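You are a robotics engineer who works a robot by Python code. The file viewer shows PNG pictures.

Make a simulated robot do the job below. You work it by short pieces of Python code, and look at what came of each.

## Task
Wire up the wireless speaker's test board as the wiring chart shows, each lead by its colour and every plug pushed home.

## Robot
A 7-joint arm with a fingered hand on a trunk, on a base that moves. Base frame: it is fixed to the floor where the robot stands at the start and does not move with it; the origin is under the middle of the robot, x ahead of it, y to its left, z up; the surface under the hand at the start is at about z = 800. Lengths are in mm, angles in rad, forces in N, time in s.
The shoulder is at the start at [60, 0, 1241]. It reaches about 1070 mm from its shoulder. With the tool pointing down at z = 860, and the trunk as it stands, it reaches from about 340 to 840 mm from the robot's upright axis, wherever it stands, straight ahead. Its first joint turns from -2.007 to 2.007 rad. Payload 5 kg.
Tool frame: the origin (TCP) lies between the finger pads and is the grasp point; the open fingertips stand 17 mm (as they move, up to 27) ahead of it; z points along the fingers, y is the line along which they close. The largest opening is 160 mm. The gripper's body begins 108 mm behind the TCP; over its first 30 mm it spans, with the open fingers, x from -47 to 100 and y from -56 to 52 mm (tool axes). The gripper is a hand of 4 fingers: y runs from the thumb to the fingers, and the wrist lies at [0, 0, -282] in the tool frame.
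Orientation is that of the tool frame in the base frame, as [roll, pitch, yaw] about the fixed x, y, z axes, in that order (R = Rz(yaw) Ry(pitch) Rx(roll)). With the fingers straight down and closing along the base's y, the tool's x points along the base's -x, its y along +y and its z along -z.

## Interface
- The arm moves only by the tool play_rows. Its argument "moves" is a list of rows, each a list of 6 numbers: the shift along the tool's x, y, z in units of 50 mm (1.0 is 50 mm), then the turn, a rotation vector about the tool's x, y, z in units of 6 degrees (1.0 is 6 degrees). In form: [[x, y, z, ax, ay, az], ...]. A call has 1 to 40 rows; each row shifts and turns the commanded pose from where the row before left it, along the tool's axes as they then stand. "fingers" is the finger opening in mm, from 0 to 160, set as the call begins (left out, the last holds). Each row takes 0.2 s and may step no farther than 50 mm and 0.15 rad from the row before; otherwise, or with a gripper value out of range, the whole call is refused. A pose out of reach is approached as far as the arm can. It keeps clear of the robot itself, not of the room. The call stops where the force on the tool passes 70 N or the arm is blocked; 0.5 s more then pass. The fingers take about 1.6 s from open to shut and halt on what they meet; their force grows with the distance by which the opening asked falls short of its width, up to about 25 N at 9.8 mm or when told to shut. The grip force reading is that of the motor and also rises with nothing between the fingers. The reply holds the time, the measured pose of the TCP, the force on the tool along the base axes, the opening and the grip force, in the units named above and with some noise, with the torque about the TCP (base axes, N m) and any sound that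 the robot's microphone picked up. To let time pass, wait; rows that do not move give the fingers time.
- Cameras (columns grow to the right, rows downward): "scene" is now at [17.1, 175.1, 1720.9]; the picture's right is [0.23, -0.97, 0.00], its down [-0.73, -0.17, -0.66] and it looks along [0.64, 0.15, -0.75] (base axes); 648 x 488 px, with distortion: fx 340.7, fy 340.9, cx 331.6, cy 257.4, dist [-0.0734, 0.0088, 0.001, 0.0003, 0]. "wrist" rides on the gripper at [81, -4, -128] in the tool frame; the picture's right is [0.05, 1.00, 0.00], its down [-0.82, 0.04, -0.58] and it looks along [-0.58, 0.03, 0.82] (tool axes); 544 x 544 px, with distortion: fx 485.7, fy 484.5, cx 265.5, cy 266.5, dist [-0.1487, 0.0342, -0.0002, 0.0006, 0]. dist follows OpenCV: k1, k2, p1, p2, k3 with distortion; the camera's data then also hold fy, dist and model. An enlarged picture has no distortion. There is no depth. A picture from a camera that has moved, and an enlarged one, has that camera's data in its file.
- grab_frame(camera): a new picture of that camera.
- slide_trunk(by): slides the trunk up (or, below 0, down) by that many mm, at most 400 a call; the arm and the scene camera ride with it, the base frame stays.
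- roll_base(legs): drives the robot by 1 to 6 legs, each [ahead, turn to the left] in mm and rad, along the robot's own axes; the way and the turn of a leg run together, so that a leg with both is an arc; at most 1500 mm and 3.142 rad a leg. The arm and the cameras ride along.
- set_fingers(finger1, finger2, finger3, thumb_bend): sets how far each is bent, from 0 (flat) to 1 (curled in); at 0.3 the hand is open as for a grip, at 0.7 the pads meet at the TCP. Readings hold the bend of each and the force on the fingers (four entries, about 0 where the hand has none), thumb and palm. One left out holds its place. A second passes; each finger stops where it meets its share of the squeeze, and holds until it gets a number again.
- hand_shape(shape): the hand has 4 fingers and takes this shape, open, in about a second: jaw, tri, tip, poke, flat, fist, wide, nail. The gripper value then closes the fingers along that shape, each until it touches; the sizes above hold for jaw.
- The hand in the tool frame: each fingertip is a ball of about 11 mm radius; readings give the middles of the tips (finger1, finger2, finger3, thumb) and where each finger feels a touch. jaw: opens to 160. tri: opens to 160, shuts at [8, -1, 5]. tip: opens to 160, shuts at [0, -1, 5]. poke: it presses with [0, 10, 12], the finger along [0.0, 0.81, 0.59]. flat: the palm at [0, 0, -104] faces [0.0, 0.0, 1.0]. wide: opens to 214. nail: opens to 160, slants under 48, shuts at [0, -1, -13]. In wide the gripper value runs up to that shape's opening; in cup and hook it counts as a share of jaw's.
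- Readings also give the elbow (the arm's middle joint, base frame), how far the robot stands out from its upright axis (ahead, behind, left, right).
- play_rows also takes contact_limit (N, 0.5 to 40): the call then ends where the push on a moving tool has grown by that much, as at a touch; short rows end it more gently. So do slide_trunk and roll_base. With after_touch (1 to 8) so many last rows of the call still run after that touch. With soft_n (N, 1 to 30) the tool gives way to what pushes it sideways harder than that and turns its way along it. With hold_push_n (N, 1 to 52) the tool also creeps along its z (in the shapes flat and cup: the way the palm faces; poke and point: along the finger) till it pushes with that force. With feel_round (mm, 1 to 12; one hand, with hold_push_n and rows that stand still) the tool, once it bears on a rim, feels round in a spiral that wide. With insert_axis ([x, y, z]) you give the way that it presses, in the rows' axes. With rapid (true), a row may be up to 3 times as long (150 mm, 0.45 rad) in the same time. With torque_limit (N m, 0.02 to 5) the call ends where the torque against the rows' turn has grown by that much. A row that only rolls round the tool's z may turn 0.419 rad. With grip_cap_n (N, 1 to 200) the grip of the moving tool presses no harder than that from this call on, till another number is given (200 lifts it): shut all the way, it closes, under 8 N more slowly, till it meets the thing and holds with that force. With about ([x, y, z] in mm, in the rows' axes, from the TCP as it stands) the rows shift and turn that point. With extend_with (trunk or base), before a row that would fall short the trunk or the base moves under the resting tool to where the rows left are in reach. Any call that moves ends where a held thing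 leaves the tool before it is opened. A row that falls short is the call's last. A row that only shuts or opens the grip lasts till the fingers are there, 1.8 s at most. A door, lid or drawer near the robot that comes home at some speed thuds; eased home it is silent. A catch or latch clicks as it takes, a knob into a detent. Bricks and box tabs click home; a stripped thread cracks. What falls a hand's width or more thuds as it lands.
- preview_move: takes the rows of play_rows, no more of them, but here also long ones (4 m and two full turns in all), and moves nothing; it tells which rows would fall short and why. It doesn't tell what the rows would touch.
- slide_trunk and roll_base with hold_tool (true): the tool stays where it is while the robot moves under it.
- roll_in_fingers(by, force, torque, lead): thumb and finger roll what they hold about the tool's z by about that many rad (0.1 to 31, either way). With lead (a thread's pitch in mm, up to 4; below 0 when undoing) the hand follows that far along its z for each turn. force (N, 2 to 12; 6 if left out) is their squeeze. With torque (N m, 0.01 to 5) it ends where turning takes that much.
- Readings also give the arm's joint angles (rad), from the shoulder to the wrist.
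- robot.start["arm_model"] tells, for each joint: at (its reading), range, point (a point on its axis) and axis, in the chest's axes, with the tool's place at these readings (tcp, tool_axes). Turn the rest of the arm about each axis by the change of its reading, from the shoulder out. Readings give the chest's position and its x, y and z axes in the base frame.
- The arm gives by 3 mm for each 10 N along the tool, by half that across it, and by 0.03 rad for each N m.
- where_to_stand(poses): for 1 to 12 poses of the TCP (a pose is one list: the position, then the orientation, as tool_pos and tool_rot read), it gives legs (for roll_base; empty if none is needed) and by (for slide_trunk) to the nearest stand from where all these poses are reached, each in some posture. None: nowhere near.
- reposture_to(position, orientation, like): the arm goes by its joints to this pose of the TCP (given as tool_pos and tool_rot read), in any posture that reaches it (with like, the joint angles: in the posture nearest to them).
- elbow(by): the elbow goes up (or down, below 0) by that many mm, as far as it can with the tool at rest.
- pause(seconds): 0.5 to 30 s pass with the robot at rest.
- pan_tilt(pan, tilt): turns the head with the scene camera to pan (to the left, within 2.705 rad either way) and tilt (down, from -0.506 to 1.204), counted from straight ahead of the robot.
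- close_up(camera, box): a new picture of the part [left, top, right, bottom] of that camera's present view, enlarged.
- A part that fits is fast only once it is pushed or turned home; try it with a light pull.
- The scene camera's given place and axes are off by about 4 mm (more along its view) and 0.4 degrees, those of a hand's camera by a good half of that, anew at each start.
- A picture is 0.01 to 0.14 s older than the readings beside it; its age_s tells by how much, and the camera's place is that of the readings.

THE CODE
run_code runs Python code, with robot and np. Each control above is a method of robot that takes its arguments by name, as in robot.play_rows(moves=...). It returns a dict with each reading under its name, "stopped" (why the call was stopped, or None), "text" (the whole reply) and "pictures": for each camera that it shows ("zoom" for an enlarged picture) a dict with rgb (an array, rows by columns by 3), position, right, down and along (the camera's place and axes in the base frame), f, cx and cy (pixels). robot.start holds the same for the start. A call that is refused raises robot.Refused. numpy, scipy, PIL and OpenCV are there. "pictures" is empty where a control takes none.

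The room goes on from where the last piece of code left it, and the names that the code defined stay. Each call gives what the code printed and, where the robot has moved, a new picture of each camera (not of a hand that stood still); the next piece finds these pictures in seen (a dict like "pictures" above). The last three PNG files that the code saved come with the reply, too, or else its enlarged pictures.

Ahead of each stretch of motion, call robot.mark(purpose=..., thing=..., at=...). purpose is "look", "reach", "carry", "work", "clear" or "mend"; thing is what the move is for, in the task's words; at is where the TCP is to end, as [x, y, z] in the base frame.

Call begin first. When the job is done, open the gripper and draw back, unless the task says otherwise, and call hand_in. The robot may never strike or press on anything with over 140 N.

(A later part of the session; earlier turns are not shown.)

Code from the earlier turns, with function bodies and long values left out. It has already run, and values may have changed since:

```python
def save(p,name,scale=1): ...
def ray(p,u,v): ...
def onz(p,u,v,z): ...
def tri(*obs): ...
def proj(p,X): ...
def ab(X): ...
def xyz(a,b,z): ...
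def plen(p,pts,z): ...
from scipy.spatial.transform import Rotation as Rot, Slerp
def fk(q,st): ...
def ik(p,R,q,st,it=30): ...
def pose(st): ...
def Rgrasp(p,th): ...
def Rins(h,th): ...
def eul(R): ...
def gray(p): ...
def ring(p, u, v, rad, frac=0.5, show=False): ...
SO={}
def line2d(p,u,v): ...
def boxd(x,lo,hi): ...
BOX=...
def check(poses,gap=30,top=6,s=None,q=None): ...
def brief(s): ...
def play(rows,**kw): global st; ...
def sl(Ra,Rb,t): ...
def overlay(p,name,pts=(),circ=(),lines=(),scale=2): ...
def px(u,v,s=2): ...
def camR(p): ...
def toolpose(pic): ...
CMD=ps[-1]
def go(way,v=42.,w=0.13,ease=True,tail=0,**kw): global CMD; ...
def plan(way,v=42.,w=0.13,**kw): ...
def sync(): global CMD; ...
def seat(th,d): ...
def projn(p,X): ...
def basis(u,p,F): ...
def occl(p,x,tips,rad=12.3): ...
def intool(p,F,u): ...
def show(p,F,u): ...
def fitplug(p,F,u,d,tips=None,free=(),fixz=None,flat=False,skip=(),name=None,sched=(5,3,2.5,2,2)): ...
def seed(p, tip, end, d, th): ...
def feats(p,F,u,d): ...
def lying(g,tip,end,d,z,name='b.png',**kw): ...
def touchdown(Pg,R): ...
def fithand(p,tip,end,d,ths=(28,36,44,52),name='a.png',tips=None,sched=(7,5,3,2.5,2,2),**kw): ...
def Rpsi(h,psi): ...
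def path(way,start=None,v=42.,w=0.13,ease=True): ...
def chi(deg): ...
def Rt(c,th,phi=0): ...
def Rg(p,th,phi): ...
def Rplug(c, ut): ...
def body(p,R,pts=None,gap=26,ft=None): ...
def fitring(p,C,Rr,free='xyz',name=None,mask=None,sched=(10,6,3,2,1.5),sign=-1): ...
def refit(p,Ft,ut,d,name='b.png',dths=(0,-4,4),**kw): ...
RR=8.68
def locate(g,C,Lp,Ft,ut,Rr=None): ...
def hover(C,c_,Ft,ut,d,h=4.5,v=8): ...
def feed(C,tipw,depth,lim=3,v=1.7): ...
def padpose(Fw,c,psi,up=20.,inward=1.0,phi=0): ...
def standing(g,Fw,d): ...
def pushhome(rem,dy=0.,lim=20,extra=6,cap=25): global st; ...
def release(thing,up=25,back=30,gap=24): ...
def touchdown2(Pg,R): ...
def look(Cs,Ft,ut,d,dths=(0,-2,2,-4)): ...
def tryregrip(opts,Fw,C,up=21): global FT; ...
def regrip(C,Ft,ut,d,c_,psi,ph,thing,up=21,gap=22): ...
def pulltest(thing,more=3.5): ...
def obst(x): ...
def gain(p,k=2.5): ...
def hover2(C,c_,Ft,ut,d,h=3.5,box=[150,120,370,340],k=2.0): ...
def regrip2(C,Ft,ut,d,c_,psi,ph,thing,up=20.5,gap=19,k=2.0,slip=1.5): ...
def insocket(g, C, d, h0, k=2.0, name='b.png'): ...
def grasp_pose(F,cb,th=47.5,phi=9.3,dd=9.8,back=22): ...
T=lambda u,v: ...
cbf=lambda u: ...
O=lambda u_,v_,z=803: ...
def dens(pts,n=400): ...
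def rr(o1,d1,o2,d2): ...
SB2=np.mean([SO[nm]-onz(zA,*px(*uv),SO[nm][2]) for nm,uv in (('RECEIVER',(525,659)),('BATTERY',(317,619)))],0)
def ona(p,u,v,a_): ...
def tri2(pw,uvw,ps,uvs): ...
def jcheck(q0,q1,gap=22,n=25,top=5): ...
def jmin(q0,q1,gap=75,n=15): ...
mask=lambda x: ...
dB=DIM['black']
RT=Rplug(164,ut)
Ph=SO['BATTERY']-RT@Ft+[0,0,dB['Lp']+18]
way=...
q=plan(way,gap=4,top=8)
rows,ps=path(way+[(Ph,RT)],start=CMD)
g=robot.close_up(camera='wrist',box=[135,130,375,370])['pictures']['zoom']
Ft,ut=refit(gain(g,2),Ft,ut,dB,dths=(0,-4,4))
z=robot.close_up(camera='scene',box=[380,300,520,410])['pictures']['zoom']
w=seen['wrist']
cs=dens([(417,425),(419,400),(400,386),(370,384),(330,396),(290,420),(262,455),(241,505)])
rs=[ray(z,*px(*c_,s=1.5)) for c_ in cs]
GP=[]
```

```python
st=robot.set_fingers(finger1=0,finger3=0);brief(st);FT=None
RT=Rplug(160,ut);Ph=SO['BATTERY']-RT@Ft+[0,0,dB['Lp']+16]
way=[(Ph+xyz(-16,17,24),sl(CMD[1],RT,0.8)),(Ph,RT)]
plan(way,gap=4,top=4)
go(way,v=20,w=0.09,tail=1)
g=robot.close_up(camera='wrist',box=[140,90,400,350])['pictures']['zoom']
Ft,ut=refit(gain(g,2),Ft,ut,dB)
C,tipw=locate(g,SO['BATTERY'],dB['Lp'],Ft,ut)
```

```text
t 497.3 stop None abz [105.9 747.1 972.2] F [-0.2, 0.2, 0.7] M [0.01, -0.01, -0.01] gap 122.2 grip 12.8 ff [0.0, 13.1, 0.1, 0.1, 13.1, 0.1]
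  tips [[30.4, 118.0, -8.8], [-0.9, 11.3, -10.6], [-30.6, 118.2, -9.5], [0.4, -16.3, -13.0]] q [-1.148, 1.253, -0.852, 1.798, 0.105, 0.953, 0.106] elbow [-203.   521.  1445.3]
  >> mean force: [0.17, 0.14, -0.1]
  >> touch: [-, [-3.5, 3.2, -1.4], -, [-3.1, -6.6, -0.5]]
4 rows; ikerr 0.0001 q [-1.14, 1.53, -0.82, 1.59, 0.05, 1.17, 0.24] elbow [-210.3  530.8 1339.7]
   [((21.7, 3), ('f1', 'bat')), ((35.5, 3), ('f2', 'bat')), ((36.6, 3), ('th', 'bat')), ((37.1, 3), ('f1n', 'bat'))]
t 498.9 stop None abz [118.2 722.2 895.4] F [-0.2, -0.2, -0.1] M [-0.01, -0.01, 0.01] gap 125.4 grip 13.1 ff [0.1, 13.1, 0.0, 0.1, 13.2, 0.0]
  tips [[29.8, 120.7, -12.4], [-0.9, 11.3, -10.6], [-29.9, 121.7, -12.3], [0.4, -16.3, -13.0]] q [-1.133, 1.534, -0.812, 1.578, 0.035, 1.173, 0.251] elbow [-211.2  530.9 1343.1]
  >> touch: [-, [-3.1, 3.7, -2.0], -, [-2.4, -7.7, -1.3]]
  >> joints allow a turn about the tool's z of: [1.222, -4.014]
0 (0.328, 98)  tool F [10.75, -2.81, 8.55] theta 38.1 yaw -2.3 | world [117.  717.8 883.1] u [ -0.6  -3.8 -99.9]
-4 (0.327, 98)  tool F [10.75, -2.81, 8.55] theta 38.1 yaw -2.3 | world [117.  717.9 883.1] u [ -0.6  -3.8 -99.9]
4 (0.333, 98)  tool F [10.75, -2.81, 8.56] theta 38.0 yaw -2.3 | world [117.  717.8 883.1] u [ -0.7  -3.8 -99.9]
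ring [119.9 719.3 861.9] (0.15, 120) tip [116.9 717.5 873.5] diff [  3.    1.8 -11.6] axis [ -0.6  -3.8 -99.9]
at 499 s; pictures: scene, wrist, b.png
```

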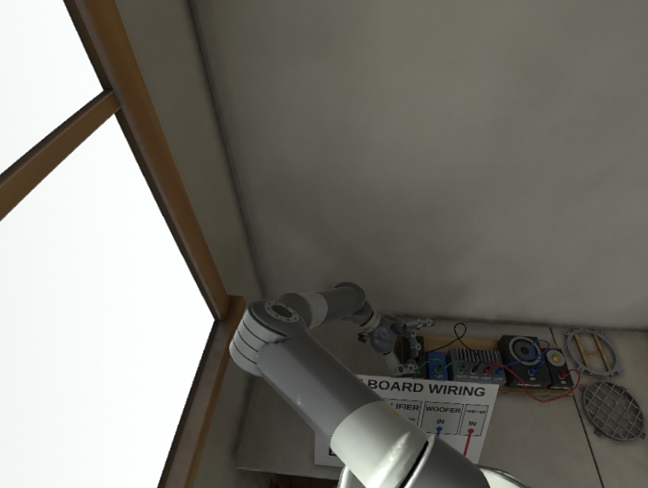

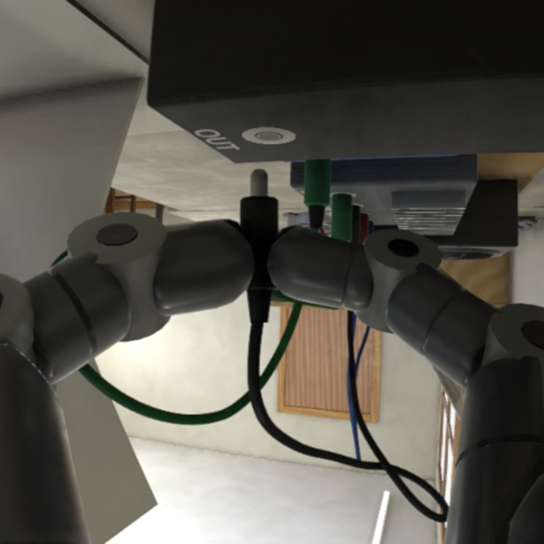

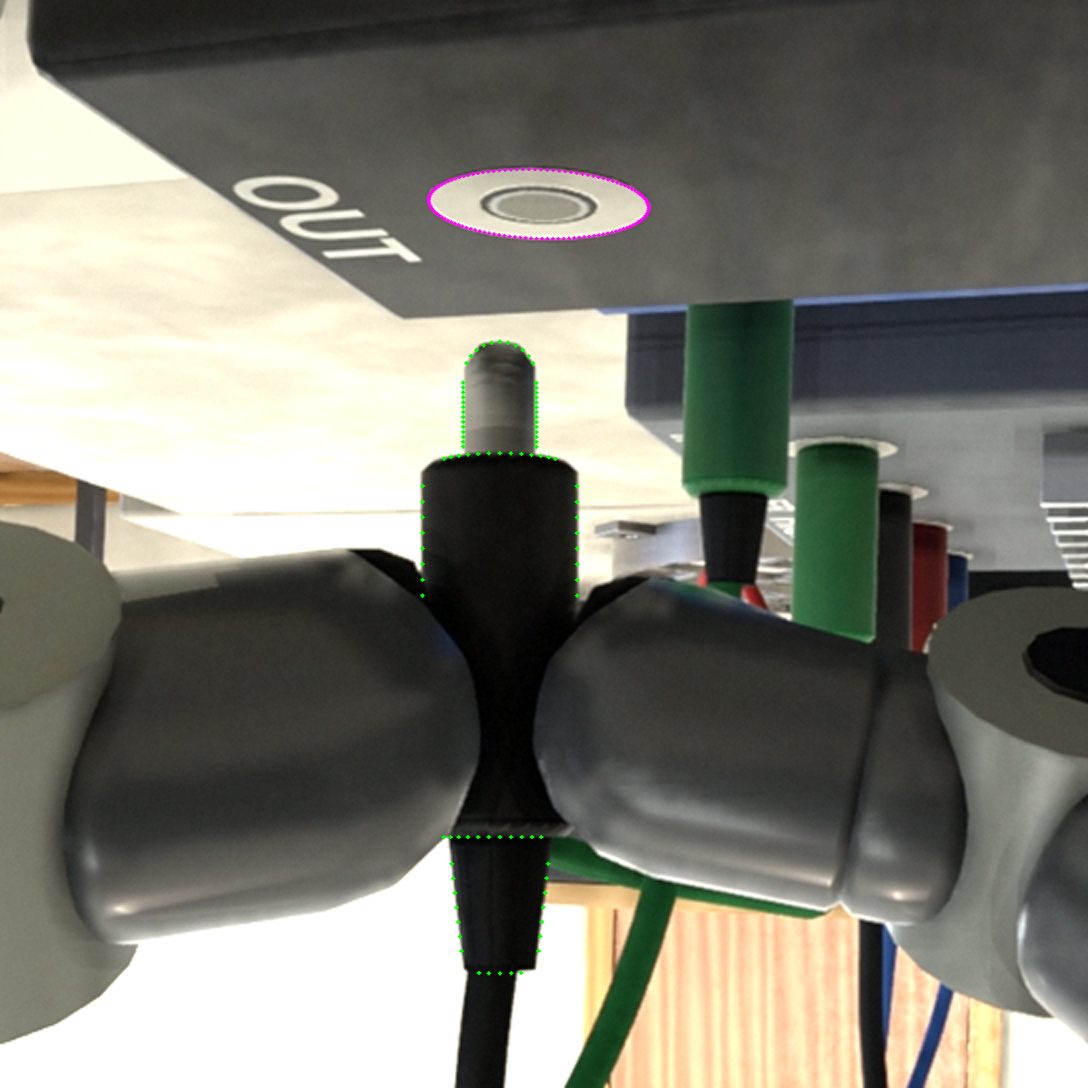

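```python
SO['BATTERY']=xyz(119.2,719.2,861)
R_=Rplug(160,ut);P_=SO['BATTERY']-R_@Ft+[0,0,-1];check([(P_,R_)],gap=4,top=3)
sync();R2=CMD[1];P_=SO['BATTERY']-R2@Ft+[0,0,-1];check([(P_,R2)],gap=4,top=3)
print(np.degrees(Rot.from_matrix(R2.T@R_).as_rotvec()))
```

```text
1 rows; ikerr 0.0 q [-1.14, 1.58, -0.8, 1.56, 0.07, 1.13, 0.3] elbow [-209.5  530.3 1320.2]
   [((7.1, 0), ('f1', 'bat')), ((10.2, 0), ('f2', 'bat')), ((10.4, 0), ('th', 'bat'))]
1 rows; ikerr 0.0 q [-1.12, 1.58, -0.8, 1.54, 0.05, 1.16, 0.27] elbow [-205.   536.1 1320. ]
   [((4.9, 0), ('f1', 'bat')), ((9.6, 0), ('f2', 'bat')), ((10.8, 0), ('th', 'bat'))]
[-1.1  0.4  1.9]
at 499 s; pictures: none, as the robot has not moved
```

```python
g,Ft,ut,C,tipw=hover2(C,160,Ft,ut,dB,h=3.8,box=[150,110,380,340],k=2.0)
```

```text
t 499.9 stop None abz [119.7 723.3 889.1] F [-0.2, -0.4, -0.1] M [0.01, 0.02, 0.02] gap 125.4 grip 12.8 ff [0.0, 13.2, 0.1, 0.0, 13.1, 0.1]
  tips [[29.8, 120.7, -12.4], [-0.9, 11.3, -10.6], [-29.9, 121.7, -12.3], [0.4, -16.3, -13.0]] q [-1.138, 1.548, -0.813, 1.583, 0.065, 1.138, 0.29] elbow [-211.3  529.7 1331.8]
  >> touch: [-, [-3.0, 4.4, -2.2], -, [-2.6, -6.9, -0.9]]
  >> joints allow a turn about the tool's z of: [1.222, -4.014]
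0 (0.403, 97)  tool F [10.78, -2.79, 8.58] theta 37.1 yaw -2.3 | world [119.1 719.1 873.8] u [  -1.9    0.4 -100. ]
-2 (0.405, 97)  tool F [10.79, -2.79, 8.58] theta 37.1 yaw -2.3 | world [119.1 719.1 873.8] u [  -2.     0.4 -100. ]
2 (0.409, 97)  tool F [10.78, -2.79, 8.59] theta 37.1 yaw -2.3 | world [119.1 719.1 873.8] u [  -1.9    0.4 -100. ]
ring [119.1 718.6 860.4] (0.18, 120) tip [118.9 719.1 864.2] diff [ 0.2 -0.5 -3.8] axis [  -1.9    0.4 -100. ]
at 500 s; pictures: scene, wrist, b.png
```

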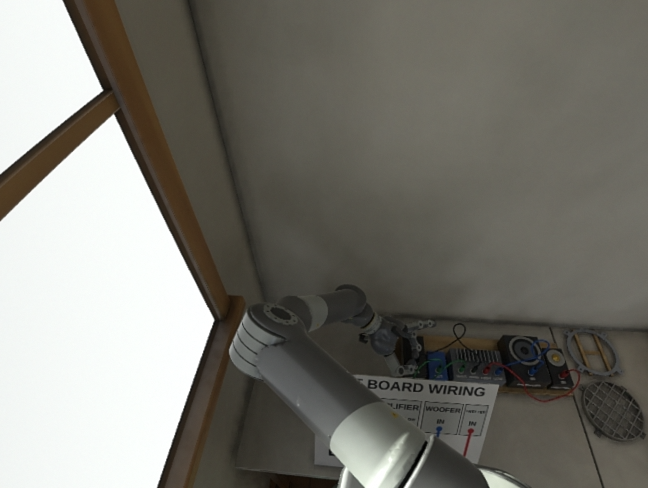

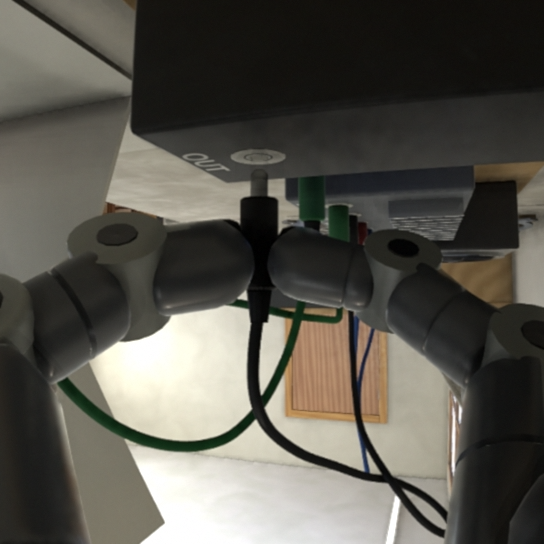

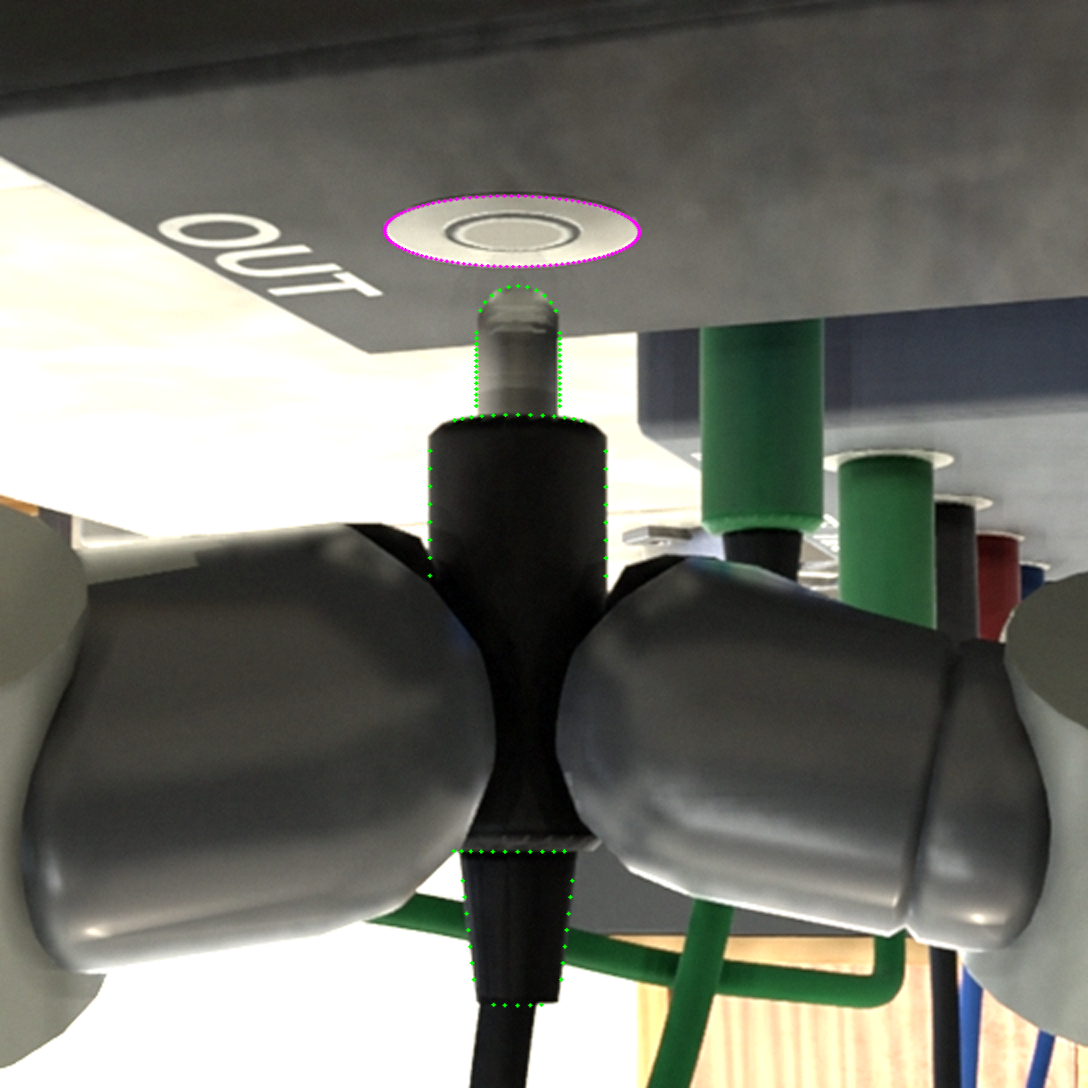

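```python
robot.mark(purpose='work',thing='black lead, plug into BATTERY OUT',at=(CMD[0]+[0,0,-13]).tolist())
g=feed(C,tipw,2.5,lim=3.5,v=1.5)
if not st['stopped']:
    Pa=CMD[0].copy()
    go([(CMD[0]+[0,0,-7.5],CMD[1])],v=1.4,ease=False,contact_limit=10)
    print('went',ab(sync()[0]-Pa))
g=robot.close_up(camera='wrist',box=[150,110,380,340])['pictures']['zoom'];save(gain(g,2),'b.png',2)
```

```text
t 501.3 stop None abz [120.1 722.4 883.8] F [1.0, 0.5, 0.5] M [0.04, -0.02, -0.01] gap 125.4 grip 14.0 ff [0.0, 13.8, 0.0, 0.0, 13.7, 0.0]
  tips [[29.8, 120.7, -12.4], [-0.9, 11.3, -10.6], [-29.9, 121.7, -12.3], [0.4, -16.3, -13.0]] q [-1.145, 1.56, -0.82, 1.578, 0.082, 1.141, 0.281] elbow [-213.9  527.5 1326.9]
  >> touch: [-, [-2.7, 5.0, -2.2], -, [-2.7, -7.4, -1.6]]
  >> joints allow a turn about the tool's z of: [1.047, -4.014]
went [-0.3  0.5 -5.1] depth 1.3
t 503.0 stop None abz [120.7 721.5 876.9] F [-0.5, -0.6, 3.9] M [-0.03, 0.01, 0.0] gap 125.2 grip 14.9 ff [0.0, 14.5, 0.1, 0.1, 14.8, 0.0]
  tips [[29.8, 120.7, -12.4], [0.3, 12.1, -11.1], [-29.9, 121.7, -12.3], [0.6, -14.7, -13.8]] q [-1.14, 1.574, -0.815, 1.566, 0.084, 1.141, 0.288] elbow [-209.   530.  1320.8]
  >> touch: [-, [-3.9, 4.8, -1.1], -, [-2.1, -7.1, -0.8]]
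  >> joints allow a turn about the tool's z of: [1.047, -4.014]
went [ 2.3  0.5 -5.4]
at 504 s; pictures: scene, wrist, a.png, b.png
```

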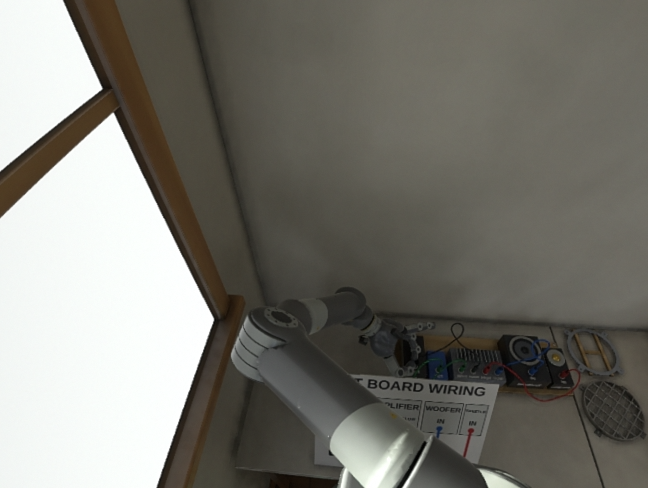

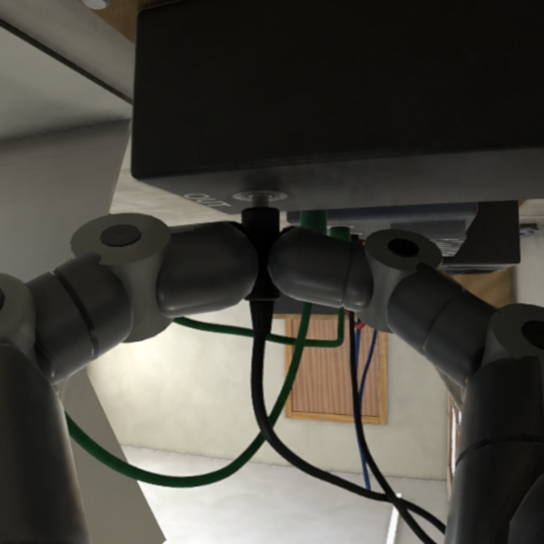

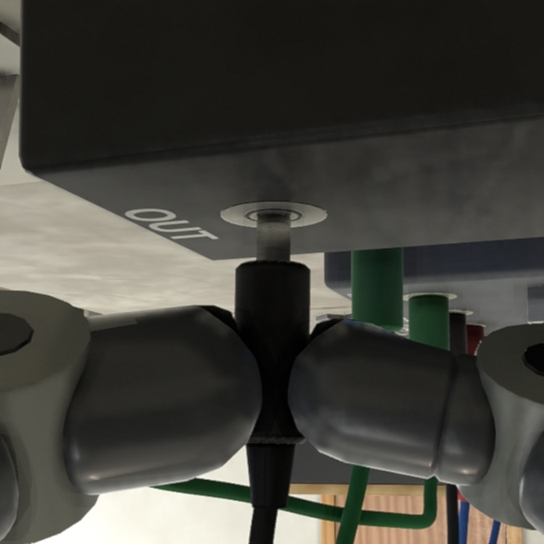

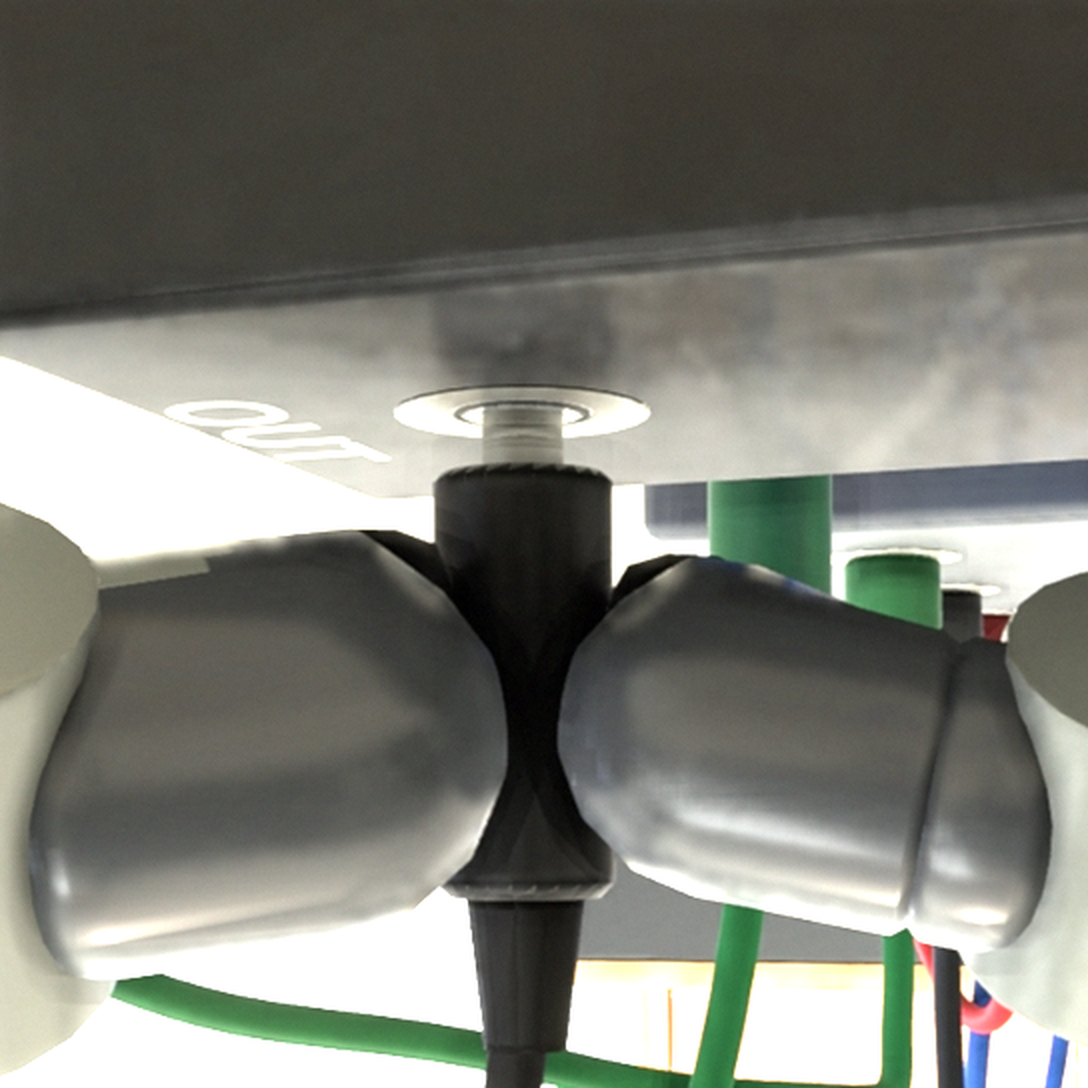

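```python
Fb,ub=refit(gain(g,2),Ft-3.4*ut,ut,dB,dths=(0,),skip=('tip',))
pc,Rc=toolpose(g);Fw=pc+Rc@Fb
Cn,_,e=fitring(g,onz(g,*px(522,412),Fw[2]-4.9),RR,sched=(4,3,2,1.5),mask=lambda x:(np.abs(x[:,0]*2-522)<50)&(x[:,1]*2>412));print('ring',ab(Cn),e,'front above ring',ab(Fw-Cn))
tryregrip([(162,36,4),(162,40,4),(158,38,6)],np.r_[Cn[:2],Fw[2]],Cn,up=20.5)
```

```text
0 (0.375, 82)  tool F [8.3, -2.31, 6.59] theta 36.9 yaw -2.7 | world [121.3 719.9 866.2] u [  -2.4    0.1 -100. ]
ring [121.5 719.8 862.1] (0.19, 103) front above ring [-0.2  0.1  4.2]
-- 162 36 4
4 rows; ikerr 0.0001 q [-1.07, 1.36, -0.73, 1.83, 0.33, 0.7, 0.21] elbow [-191.4  548.1 1399.7]
   [((10.9, 0), ('f1', 'bat')), ((13.6, 0), ('th', 'bat')), ((14.2, 0), ('f2', 'bat'))]
1 rows; ikerr 0.0 q [-1.07, 1.36, -0.73, 1.83, 0.33, 0.7, 0.21] elbow [-191.4  548.1 1399.7]
   [((-1.6, 0), ('f1', 'bat')), ((14.6, 0), ('th', 'bat'))]
1 rows; ikerr 0.0 q [-1.06, 1.37, -0.73, 1.82, 0.33, 0.7, 0.21] elbow [-191.2  549.2 1395.4]
   [((9.5, 0), ('th', 'bat')), ((10.2, 0), ('f2', 'bat')), ((13.1, 0), ('f1', 'bat')), ((13.7, 0), ('thm', 'bat')), ((21.2, 0), ('f2m', 'bat'))]
-- 162 40 4
3 rows; ikerr 0.0001 q [-1.1, 1.42, -0.76, 1.79, 0.27, 0.79, 0.24] elbow [-202.   538.8 1379.2]
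   [((11.2, 0), ('f1', 'bat')), ((13.7, 0), ('th', 'bat')), ((14.4, 0), ('f2', 'bat'))]
1 rows; ikerr 0.0 q [-1.1, 1.42, -0.76, 1.79, 0.27, 0.79, 0.24] elbow [-202.   538.8 1379.2]
   [((-2.9, 0), ('f1', 'bat')), ((14.6, 0), ('th', 'bat'))]
1 rows; ikerr 0.0 q [-1.1, 1.43, -0.76, 1.78, 0.28, 0.78, 0.25] elbow [-201.6  539.8 1375. ]
   [((9.4, 0), ('th', 'bat')), ((10.3, 0), ('f2', 'bat')), ((12.0, 0), ('f1', 'bat')), ((13.5, 0), ('thm', 'bat')), ((20.7, 0), ('f2m', 'bat'))]
-- 158 38 6
3 rows; ikerr 0.0 q [-1.09, 1.41, -0.76, 1.8, 0.32, 0.78, 0.27] elbow [-198.3  542.7 1384.3]
   [((12.3, 0), ('f1', 'bat')), ((13.5, 0), ('th', 'bat')), ((14.6, 0), ('f2', 'bat'))]
1 rows; ikerr 0.0 q [-1.09, 1.41, -0.76, 1.8, 0.32, 0.78, 0.27] elbow [-198.3  542.7 1384.3]
   [((0.9, 0), ('f1', 'bat')), ((14.0, 0), ('th', 'bat'))]
1 rows; ikerr 0.0 q [-1.09, 1.42, -0.76, 1.79, 0.32, 0.77, 0.28] elbow [-197.9  543.7 1380.1]
   [((8.9, 0), ('th', 'bat')), ((10.9, 0), ('f2', 'bat')), ((11.9, 0), ('thm', 'bat')), ((14.1, 0), ('f1', 'bat')), ((22.3, 0), ('f2m', 'bat'))]
at 504 s; pictures: b.png
```

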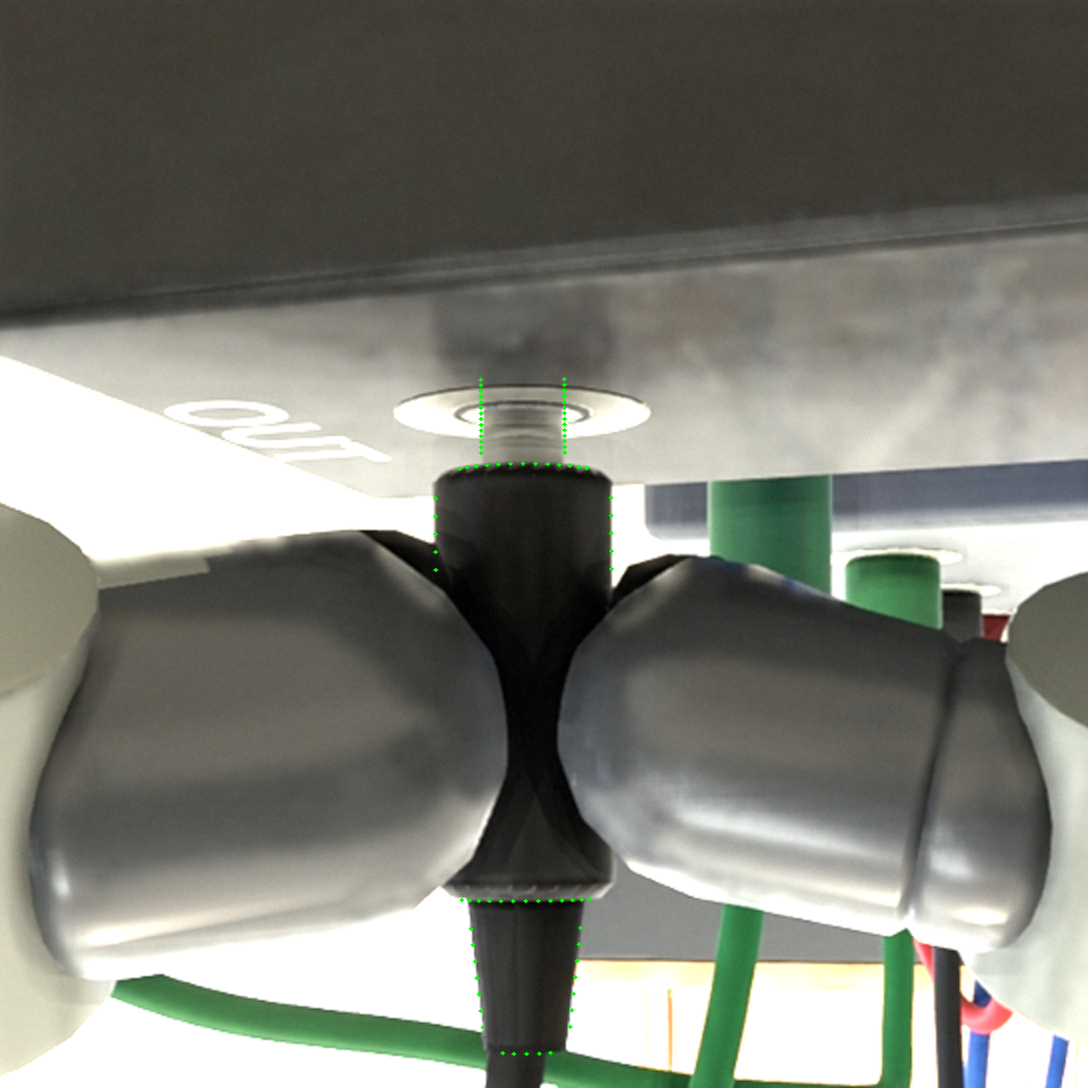

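```python
g,F,u,off=regrip2(Cn,Fb,ub,dB,159,38,6,'black lead, push plug home in BATTERY OUT',up=21.3,k=2.0,slip=0)
```

```text
0 (0.317, 82)  tool F [8.0, -2.23, 6.43] theta 37.2 yaw -3.2 | world [121.4 720.  866.4] u [  -2.3   -0.9 -100. ]
front [121.4 720.  866.4] ring [121.5 719.8 862.1]
t 505.3 stop None abz [120.9 722.4 875.6] F [0.8, -0.5, -0.8] M [0.01, 0.0, -0.03] gap 19.0 grip 0.1 ff [0.0, 0.1, 0.0, 0.1, 0.0, 0.0]
  tips [[30.1, 123.8, -15.2], [-0.1, 20.0, -11.6], [-29.7, 123.6, -14.5], [0.1, -22.3, -13.4]] q [-1.138, 1.576, -0.815, 1.564, 0.086, 1.138, 0.29] elbow [-209.8  528.3 1318.4]
  >> mean force: [-0.17, -0.16, 0.79]
  >> joints allow a turn about the tool's z of: [1.047, -4.014]
t 506.5 stop None abz [131.4 719.8 878.3] F [0.1, -0.1, 0.3] M [-0.02, 0.06, -0.02] gap 19.4 grip 0.0 ff [0.0, 0.1, 0.0, 0.0, 0.0, 0.0]
  tips [[30.1, 123.8, -15.2], [-0.1, 20.0, -11.6], [-29.7, 123.6, -14.5], [0.1, -22.3, -13.4]] q [-1.093, 1.4, -0.764, 1.803, 0.307, 0.764, 0.272] elbow [-198.7  542.5 1385.9]
  >> joints allow a turn about the tool's z of: [2.094, -4.189]
(0.262, 76) front [118.6 720.8 866.6] axis [   2.    -2.1 -100. ] pads at 21.6 from front; axis off pads (tool) [ 3.7 -1.3 -3. ]
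at 507 s; pictures: scene, wrist, c.png, b.png
```

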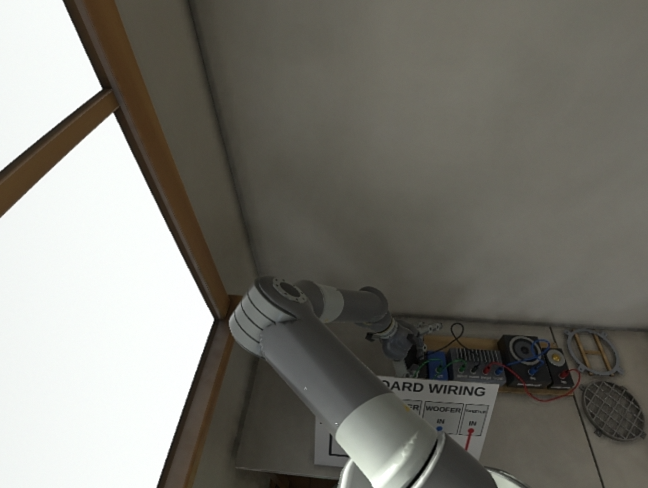

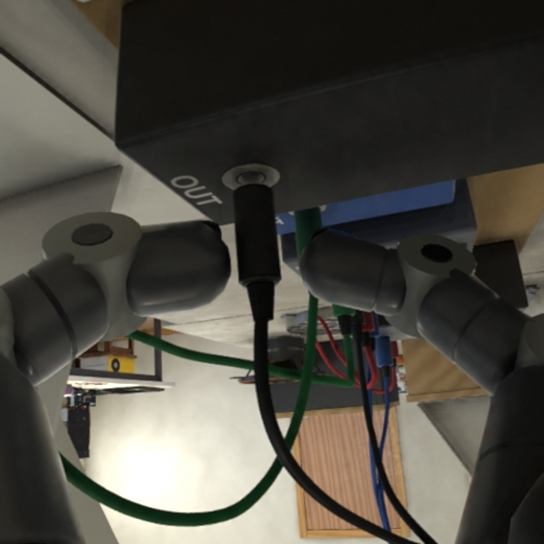

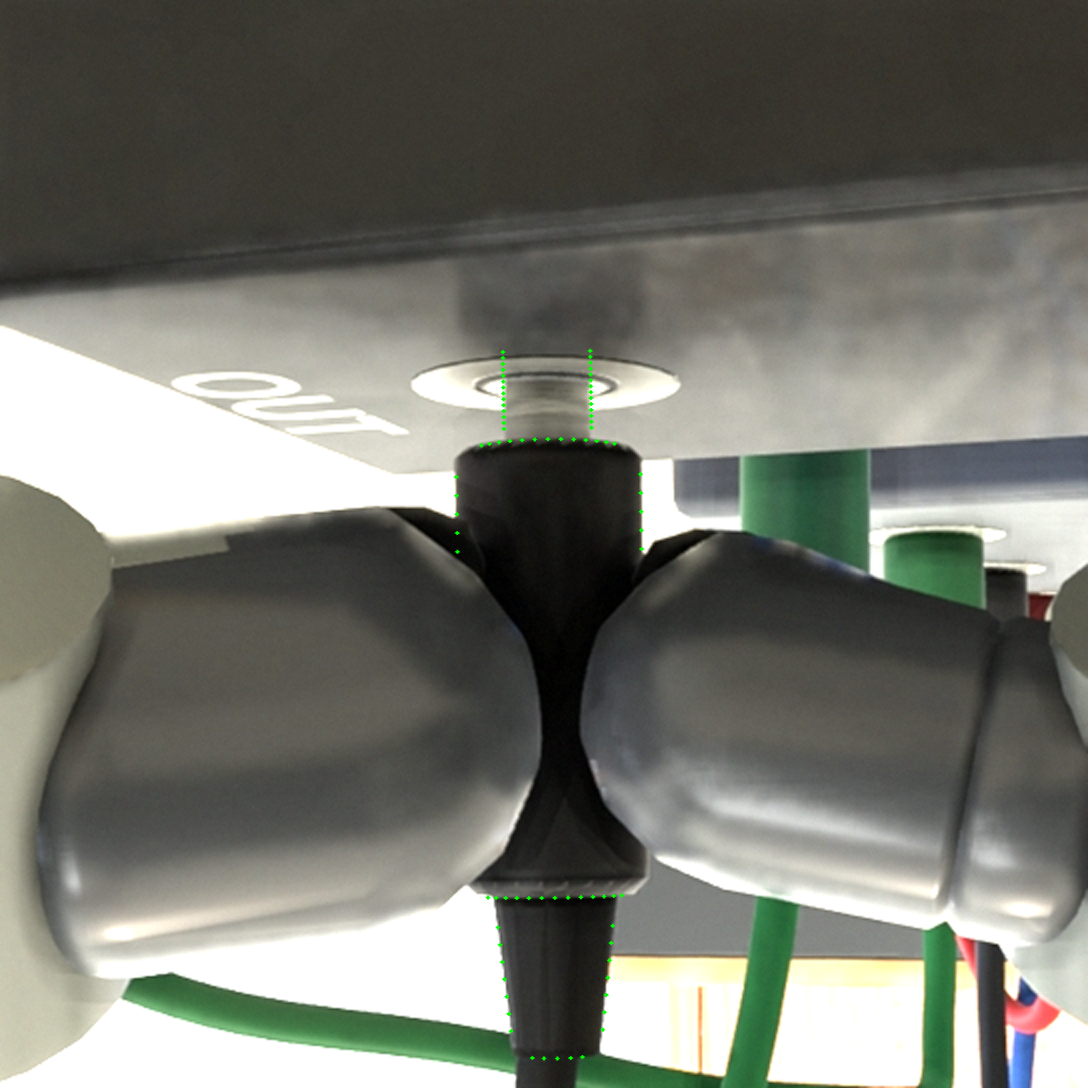

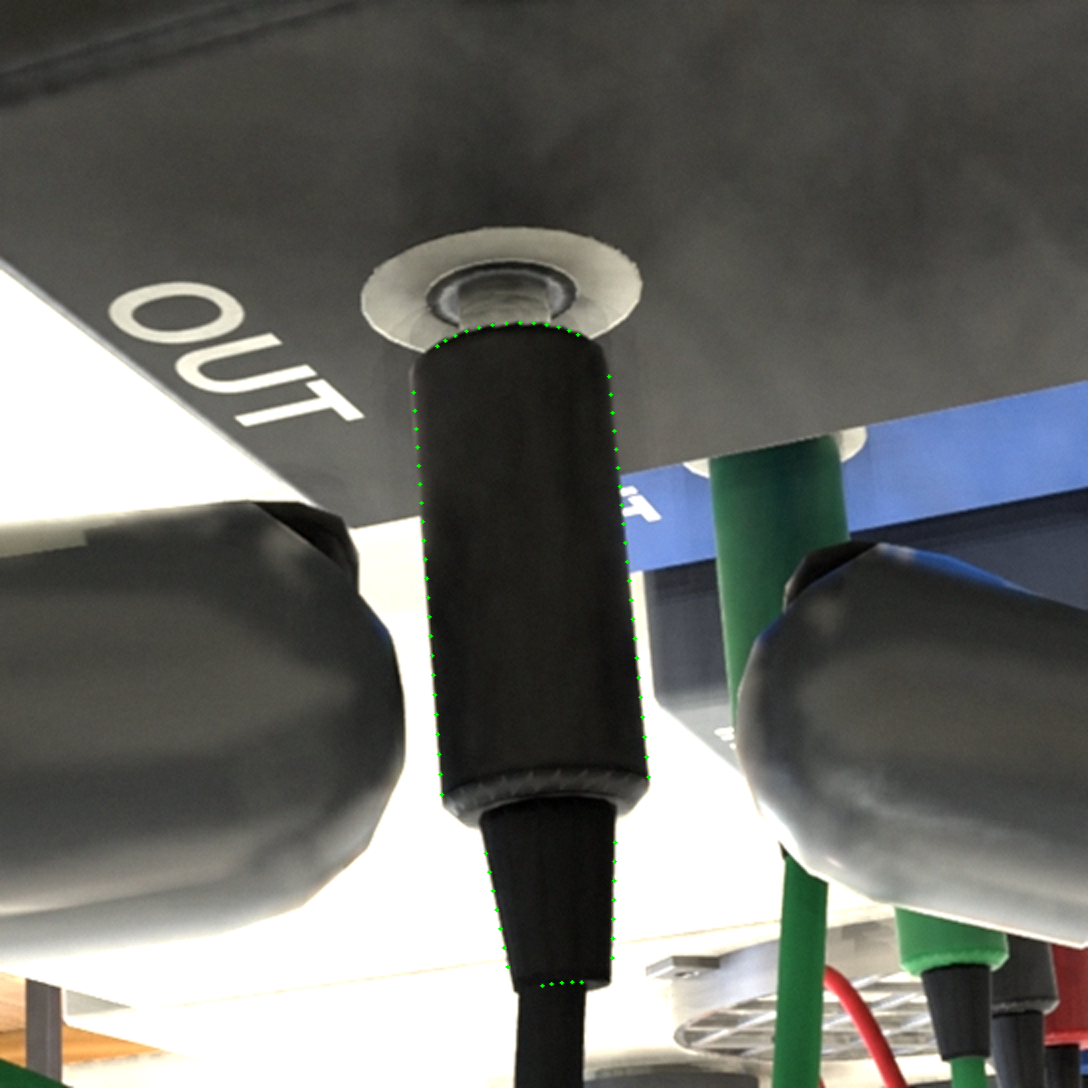

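```python
sync();sh=CMD[1]@(off-np.array([0.79,0,-0.62])*1.2);sh[2]=0
go([(CMD[0]+sh,CMD[1])],v=5,tail=1)
g=robot.close_up(camera='wrist',box=[150,120,370,340])['pictures']['zoom']
F,u,off=standing(gain(g,2),F,dB)
if abs(off[1])<1.3 and np.hypot(off[0],off[2])<3:
    r_=pushhome(4.4,0,lim=20,extra=11.5)
    g1=robot.close_up(camera='wrist',box=[210,160,310,230])['pictures']['zoom'];save(gain(g1,2),'a.png',1.5)
```

```text
t 507.0 stop None abz [127.4 719.8 877.8] F [-0.1, -0.1, 0.0] M [-0.04, -0.03, -0.01] gap 19.4 grip 0.0 ff [0.0, 0.0, 0.0, 0.0, 0.0, 0.0]
  tips [[30.1, 123.8, -15.2], [-0.1, 20.0, -11.6], [-29.7, 123.6, -14.5], [0.1, -22.3, -13.4]] q [-1.098, 1.403, -0.763, 1.798, 0.305, 0.771, 0.278] elbow [-199.6  541.2 1385. ]
  >> joints allow a turn about the tool's z of: [2.094, -4.189]
(0.257, 76) front [117.9 720.5 866.6] axis [ -4.4   0.1 -99.9] pads at 20.3 from front; axis off pads (tool) [ 0.9  0.4 -0.7]
t 508.5 stop None abz [127.2 719.3 877.5] F [-1.5, -0.5, 0.5] M [-0.01, 0.03, 0.01] gap 6.9 grip 24.7 ff [0.1, 19.0, 0.0, 0.0, 21.3, 0.0]
  tips [[31.1, 108.7, -3.7], [0.6, 12.2, -12.6], [-29.3, 108.8, -2.4], [0.3, -15.7, -15.2]] q [-1.098, 1.403, -0.763, 1.798, 0.305, 0.773, 0.276] elbow [-199.6  541.2 1385. ]
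  >> mean force: [-0.48, -0.13, 0.15]
  >> touch: [-, [0.5, 5.1, -14.1], -, [1.5, -7.7, -10.6]]
  >> joints allow a turn about the tool's z of: [2.094, -4.189]
t 509.5 stop None abz [127.1 719.4 877.7] F [-2.9, -0.4, -0.5] M [-0.02, 0.07, -0.03] gap 130.2 grip 19.8 ff [0.0, 18.8, 0.1, 0.0, 21.6, 0.0]
  tips [[29.9, 124.8, -15.0], [0.6, 12.2, -12.6], [-29.5, 125.3, -14.5], [0.3, -15.7, -15.2]] q [-1.098, 1.403, -0.763, 1.798, 0.305, 0.773, 0.276] elbow [-199.6  541.2 1385. ]
  >> mean force: [-2.49, -0.4, -0.05]
  >> touch: [-, [0.3, 4.8, -14.3], -, [2.1, -7.4, -11.7]]
t 512.2 stop stopped in row 10: the force on the tool changed by as much as was asked; the commanded pose now lies on the row's line, as far along as the tool got abz [128.  718.8 871.4] F [-3.0, -1.3, 3.4] M [0.01, 0.07, -0.02] gap 129.5 grip 22.7 ff [0.0, 20.6, 0.0, 0.1, 23.9, 0.0]
  tips [[29.9, 124.8, -15.0], [0.6, 12.2, -12.6], [-29.5, 125.3, -14.5], [0.3, -15.7, -15.2]] q [-1.093, 1.412, -0.756, 1.789, 0.307, 0.77, 0.281] elbow [-197.9  541.6 1380.9]
  >> touch: [-, [0.0, 5.0, -14.0], -, [2.1, -7.5, -9.6]]
  >> joints allow a turn about the tool's z of: [2.094, -4.189]
  >> heard: snap
  >> stopped in row 10: the force on the tool changed by as much as was asked; the commanded pose now lies on the row's line, as far along as the tool got
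went [ 0.5  0.2 -5.7]
at 512 s; pictures: scene, wrist, b.png, a.png
```

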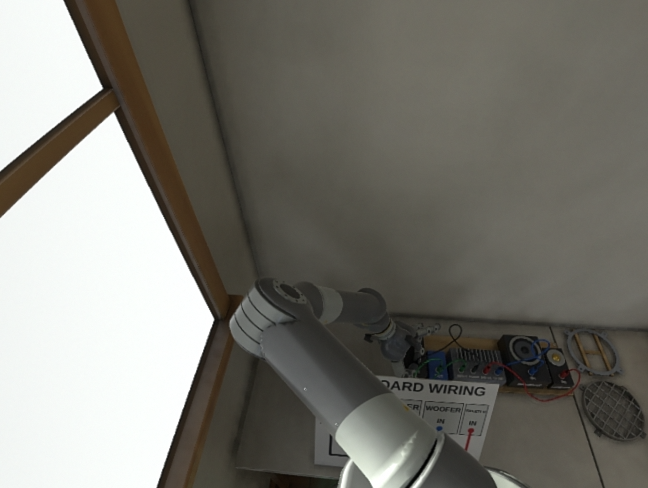

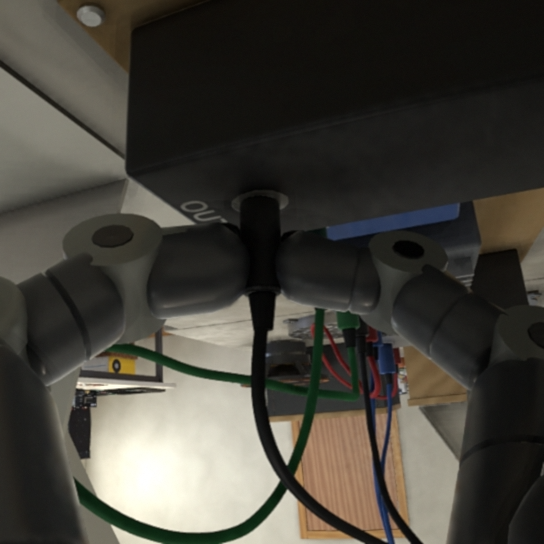

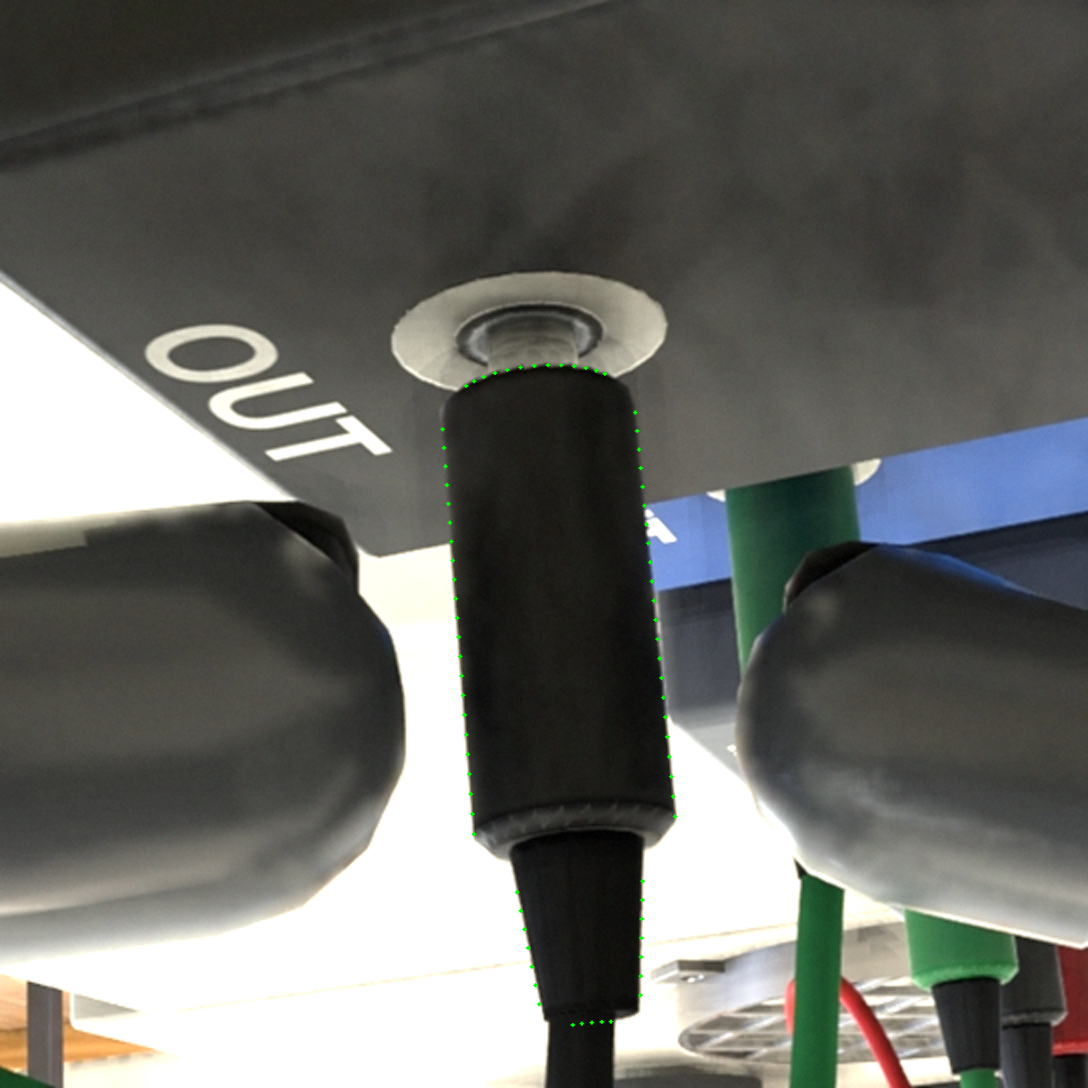

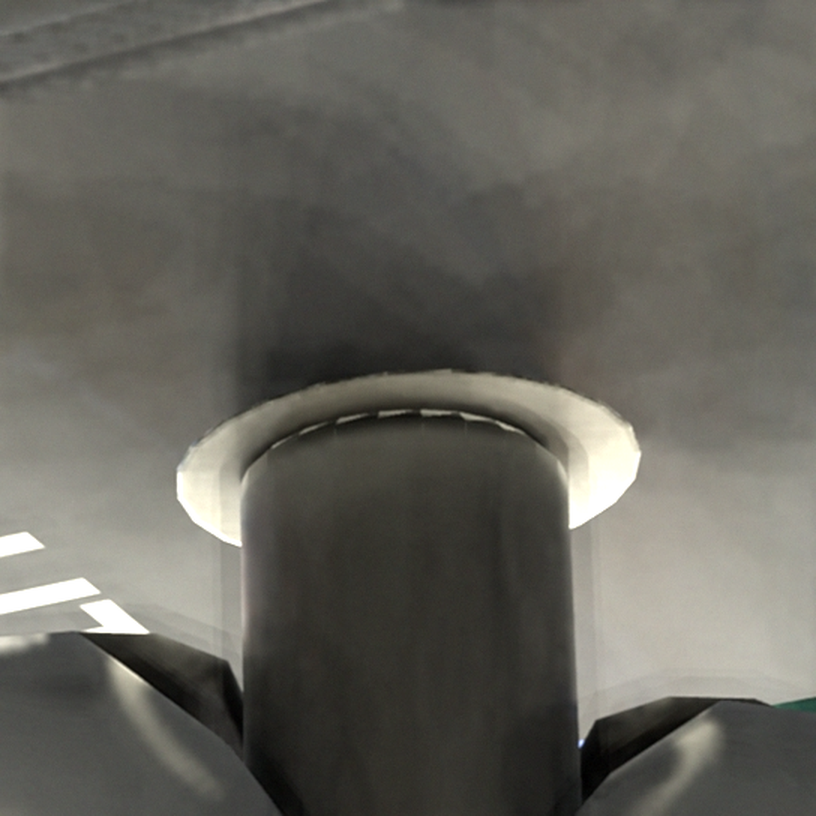

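```python
sync();pulltest('black lead, plug in BATTERY OUT',more=2.8)
g2=robot.close_up(camera='wrist',box=[210,160,310,230])['pictures']['zoom'];save(gain(g2,2),'b.png',1.5)
```

```text
t 513.0 stop None abz [127.5 720.2 872.9] F [-2.8, -1.7, 0.5] M [-0.07, 0.03, 0.0] gap 129.8 grip 20.0 ff [0.1, 18.8, 0.1, 0.1, 21.5, 0.0]
  tips [[29.9, 124.8, -15.0], [0.6, 12.2, -12.6], [-31.0, 125.2, -15.6], [0.3, -15.7, -15.2]] q [-1.094, 1.41, -0.757, 1.789, 0.304, 0.771, 0.283] elbow [-200.3  544.6 1382.4]
  >> mean force: [-2.17, -1.7, 0.26]
  >> touch: [-, [-0.4, 5.1, -13.3], -, [1.8, -7.3, -11.0]]
  >> joints allow a turn about the tool's z of: [2.094, -4.189]
at 513 s; pictures: scene, wrist, b.png
```

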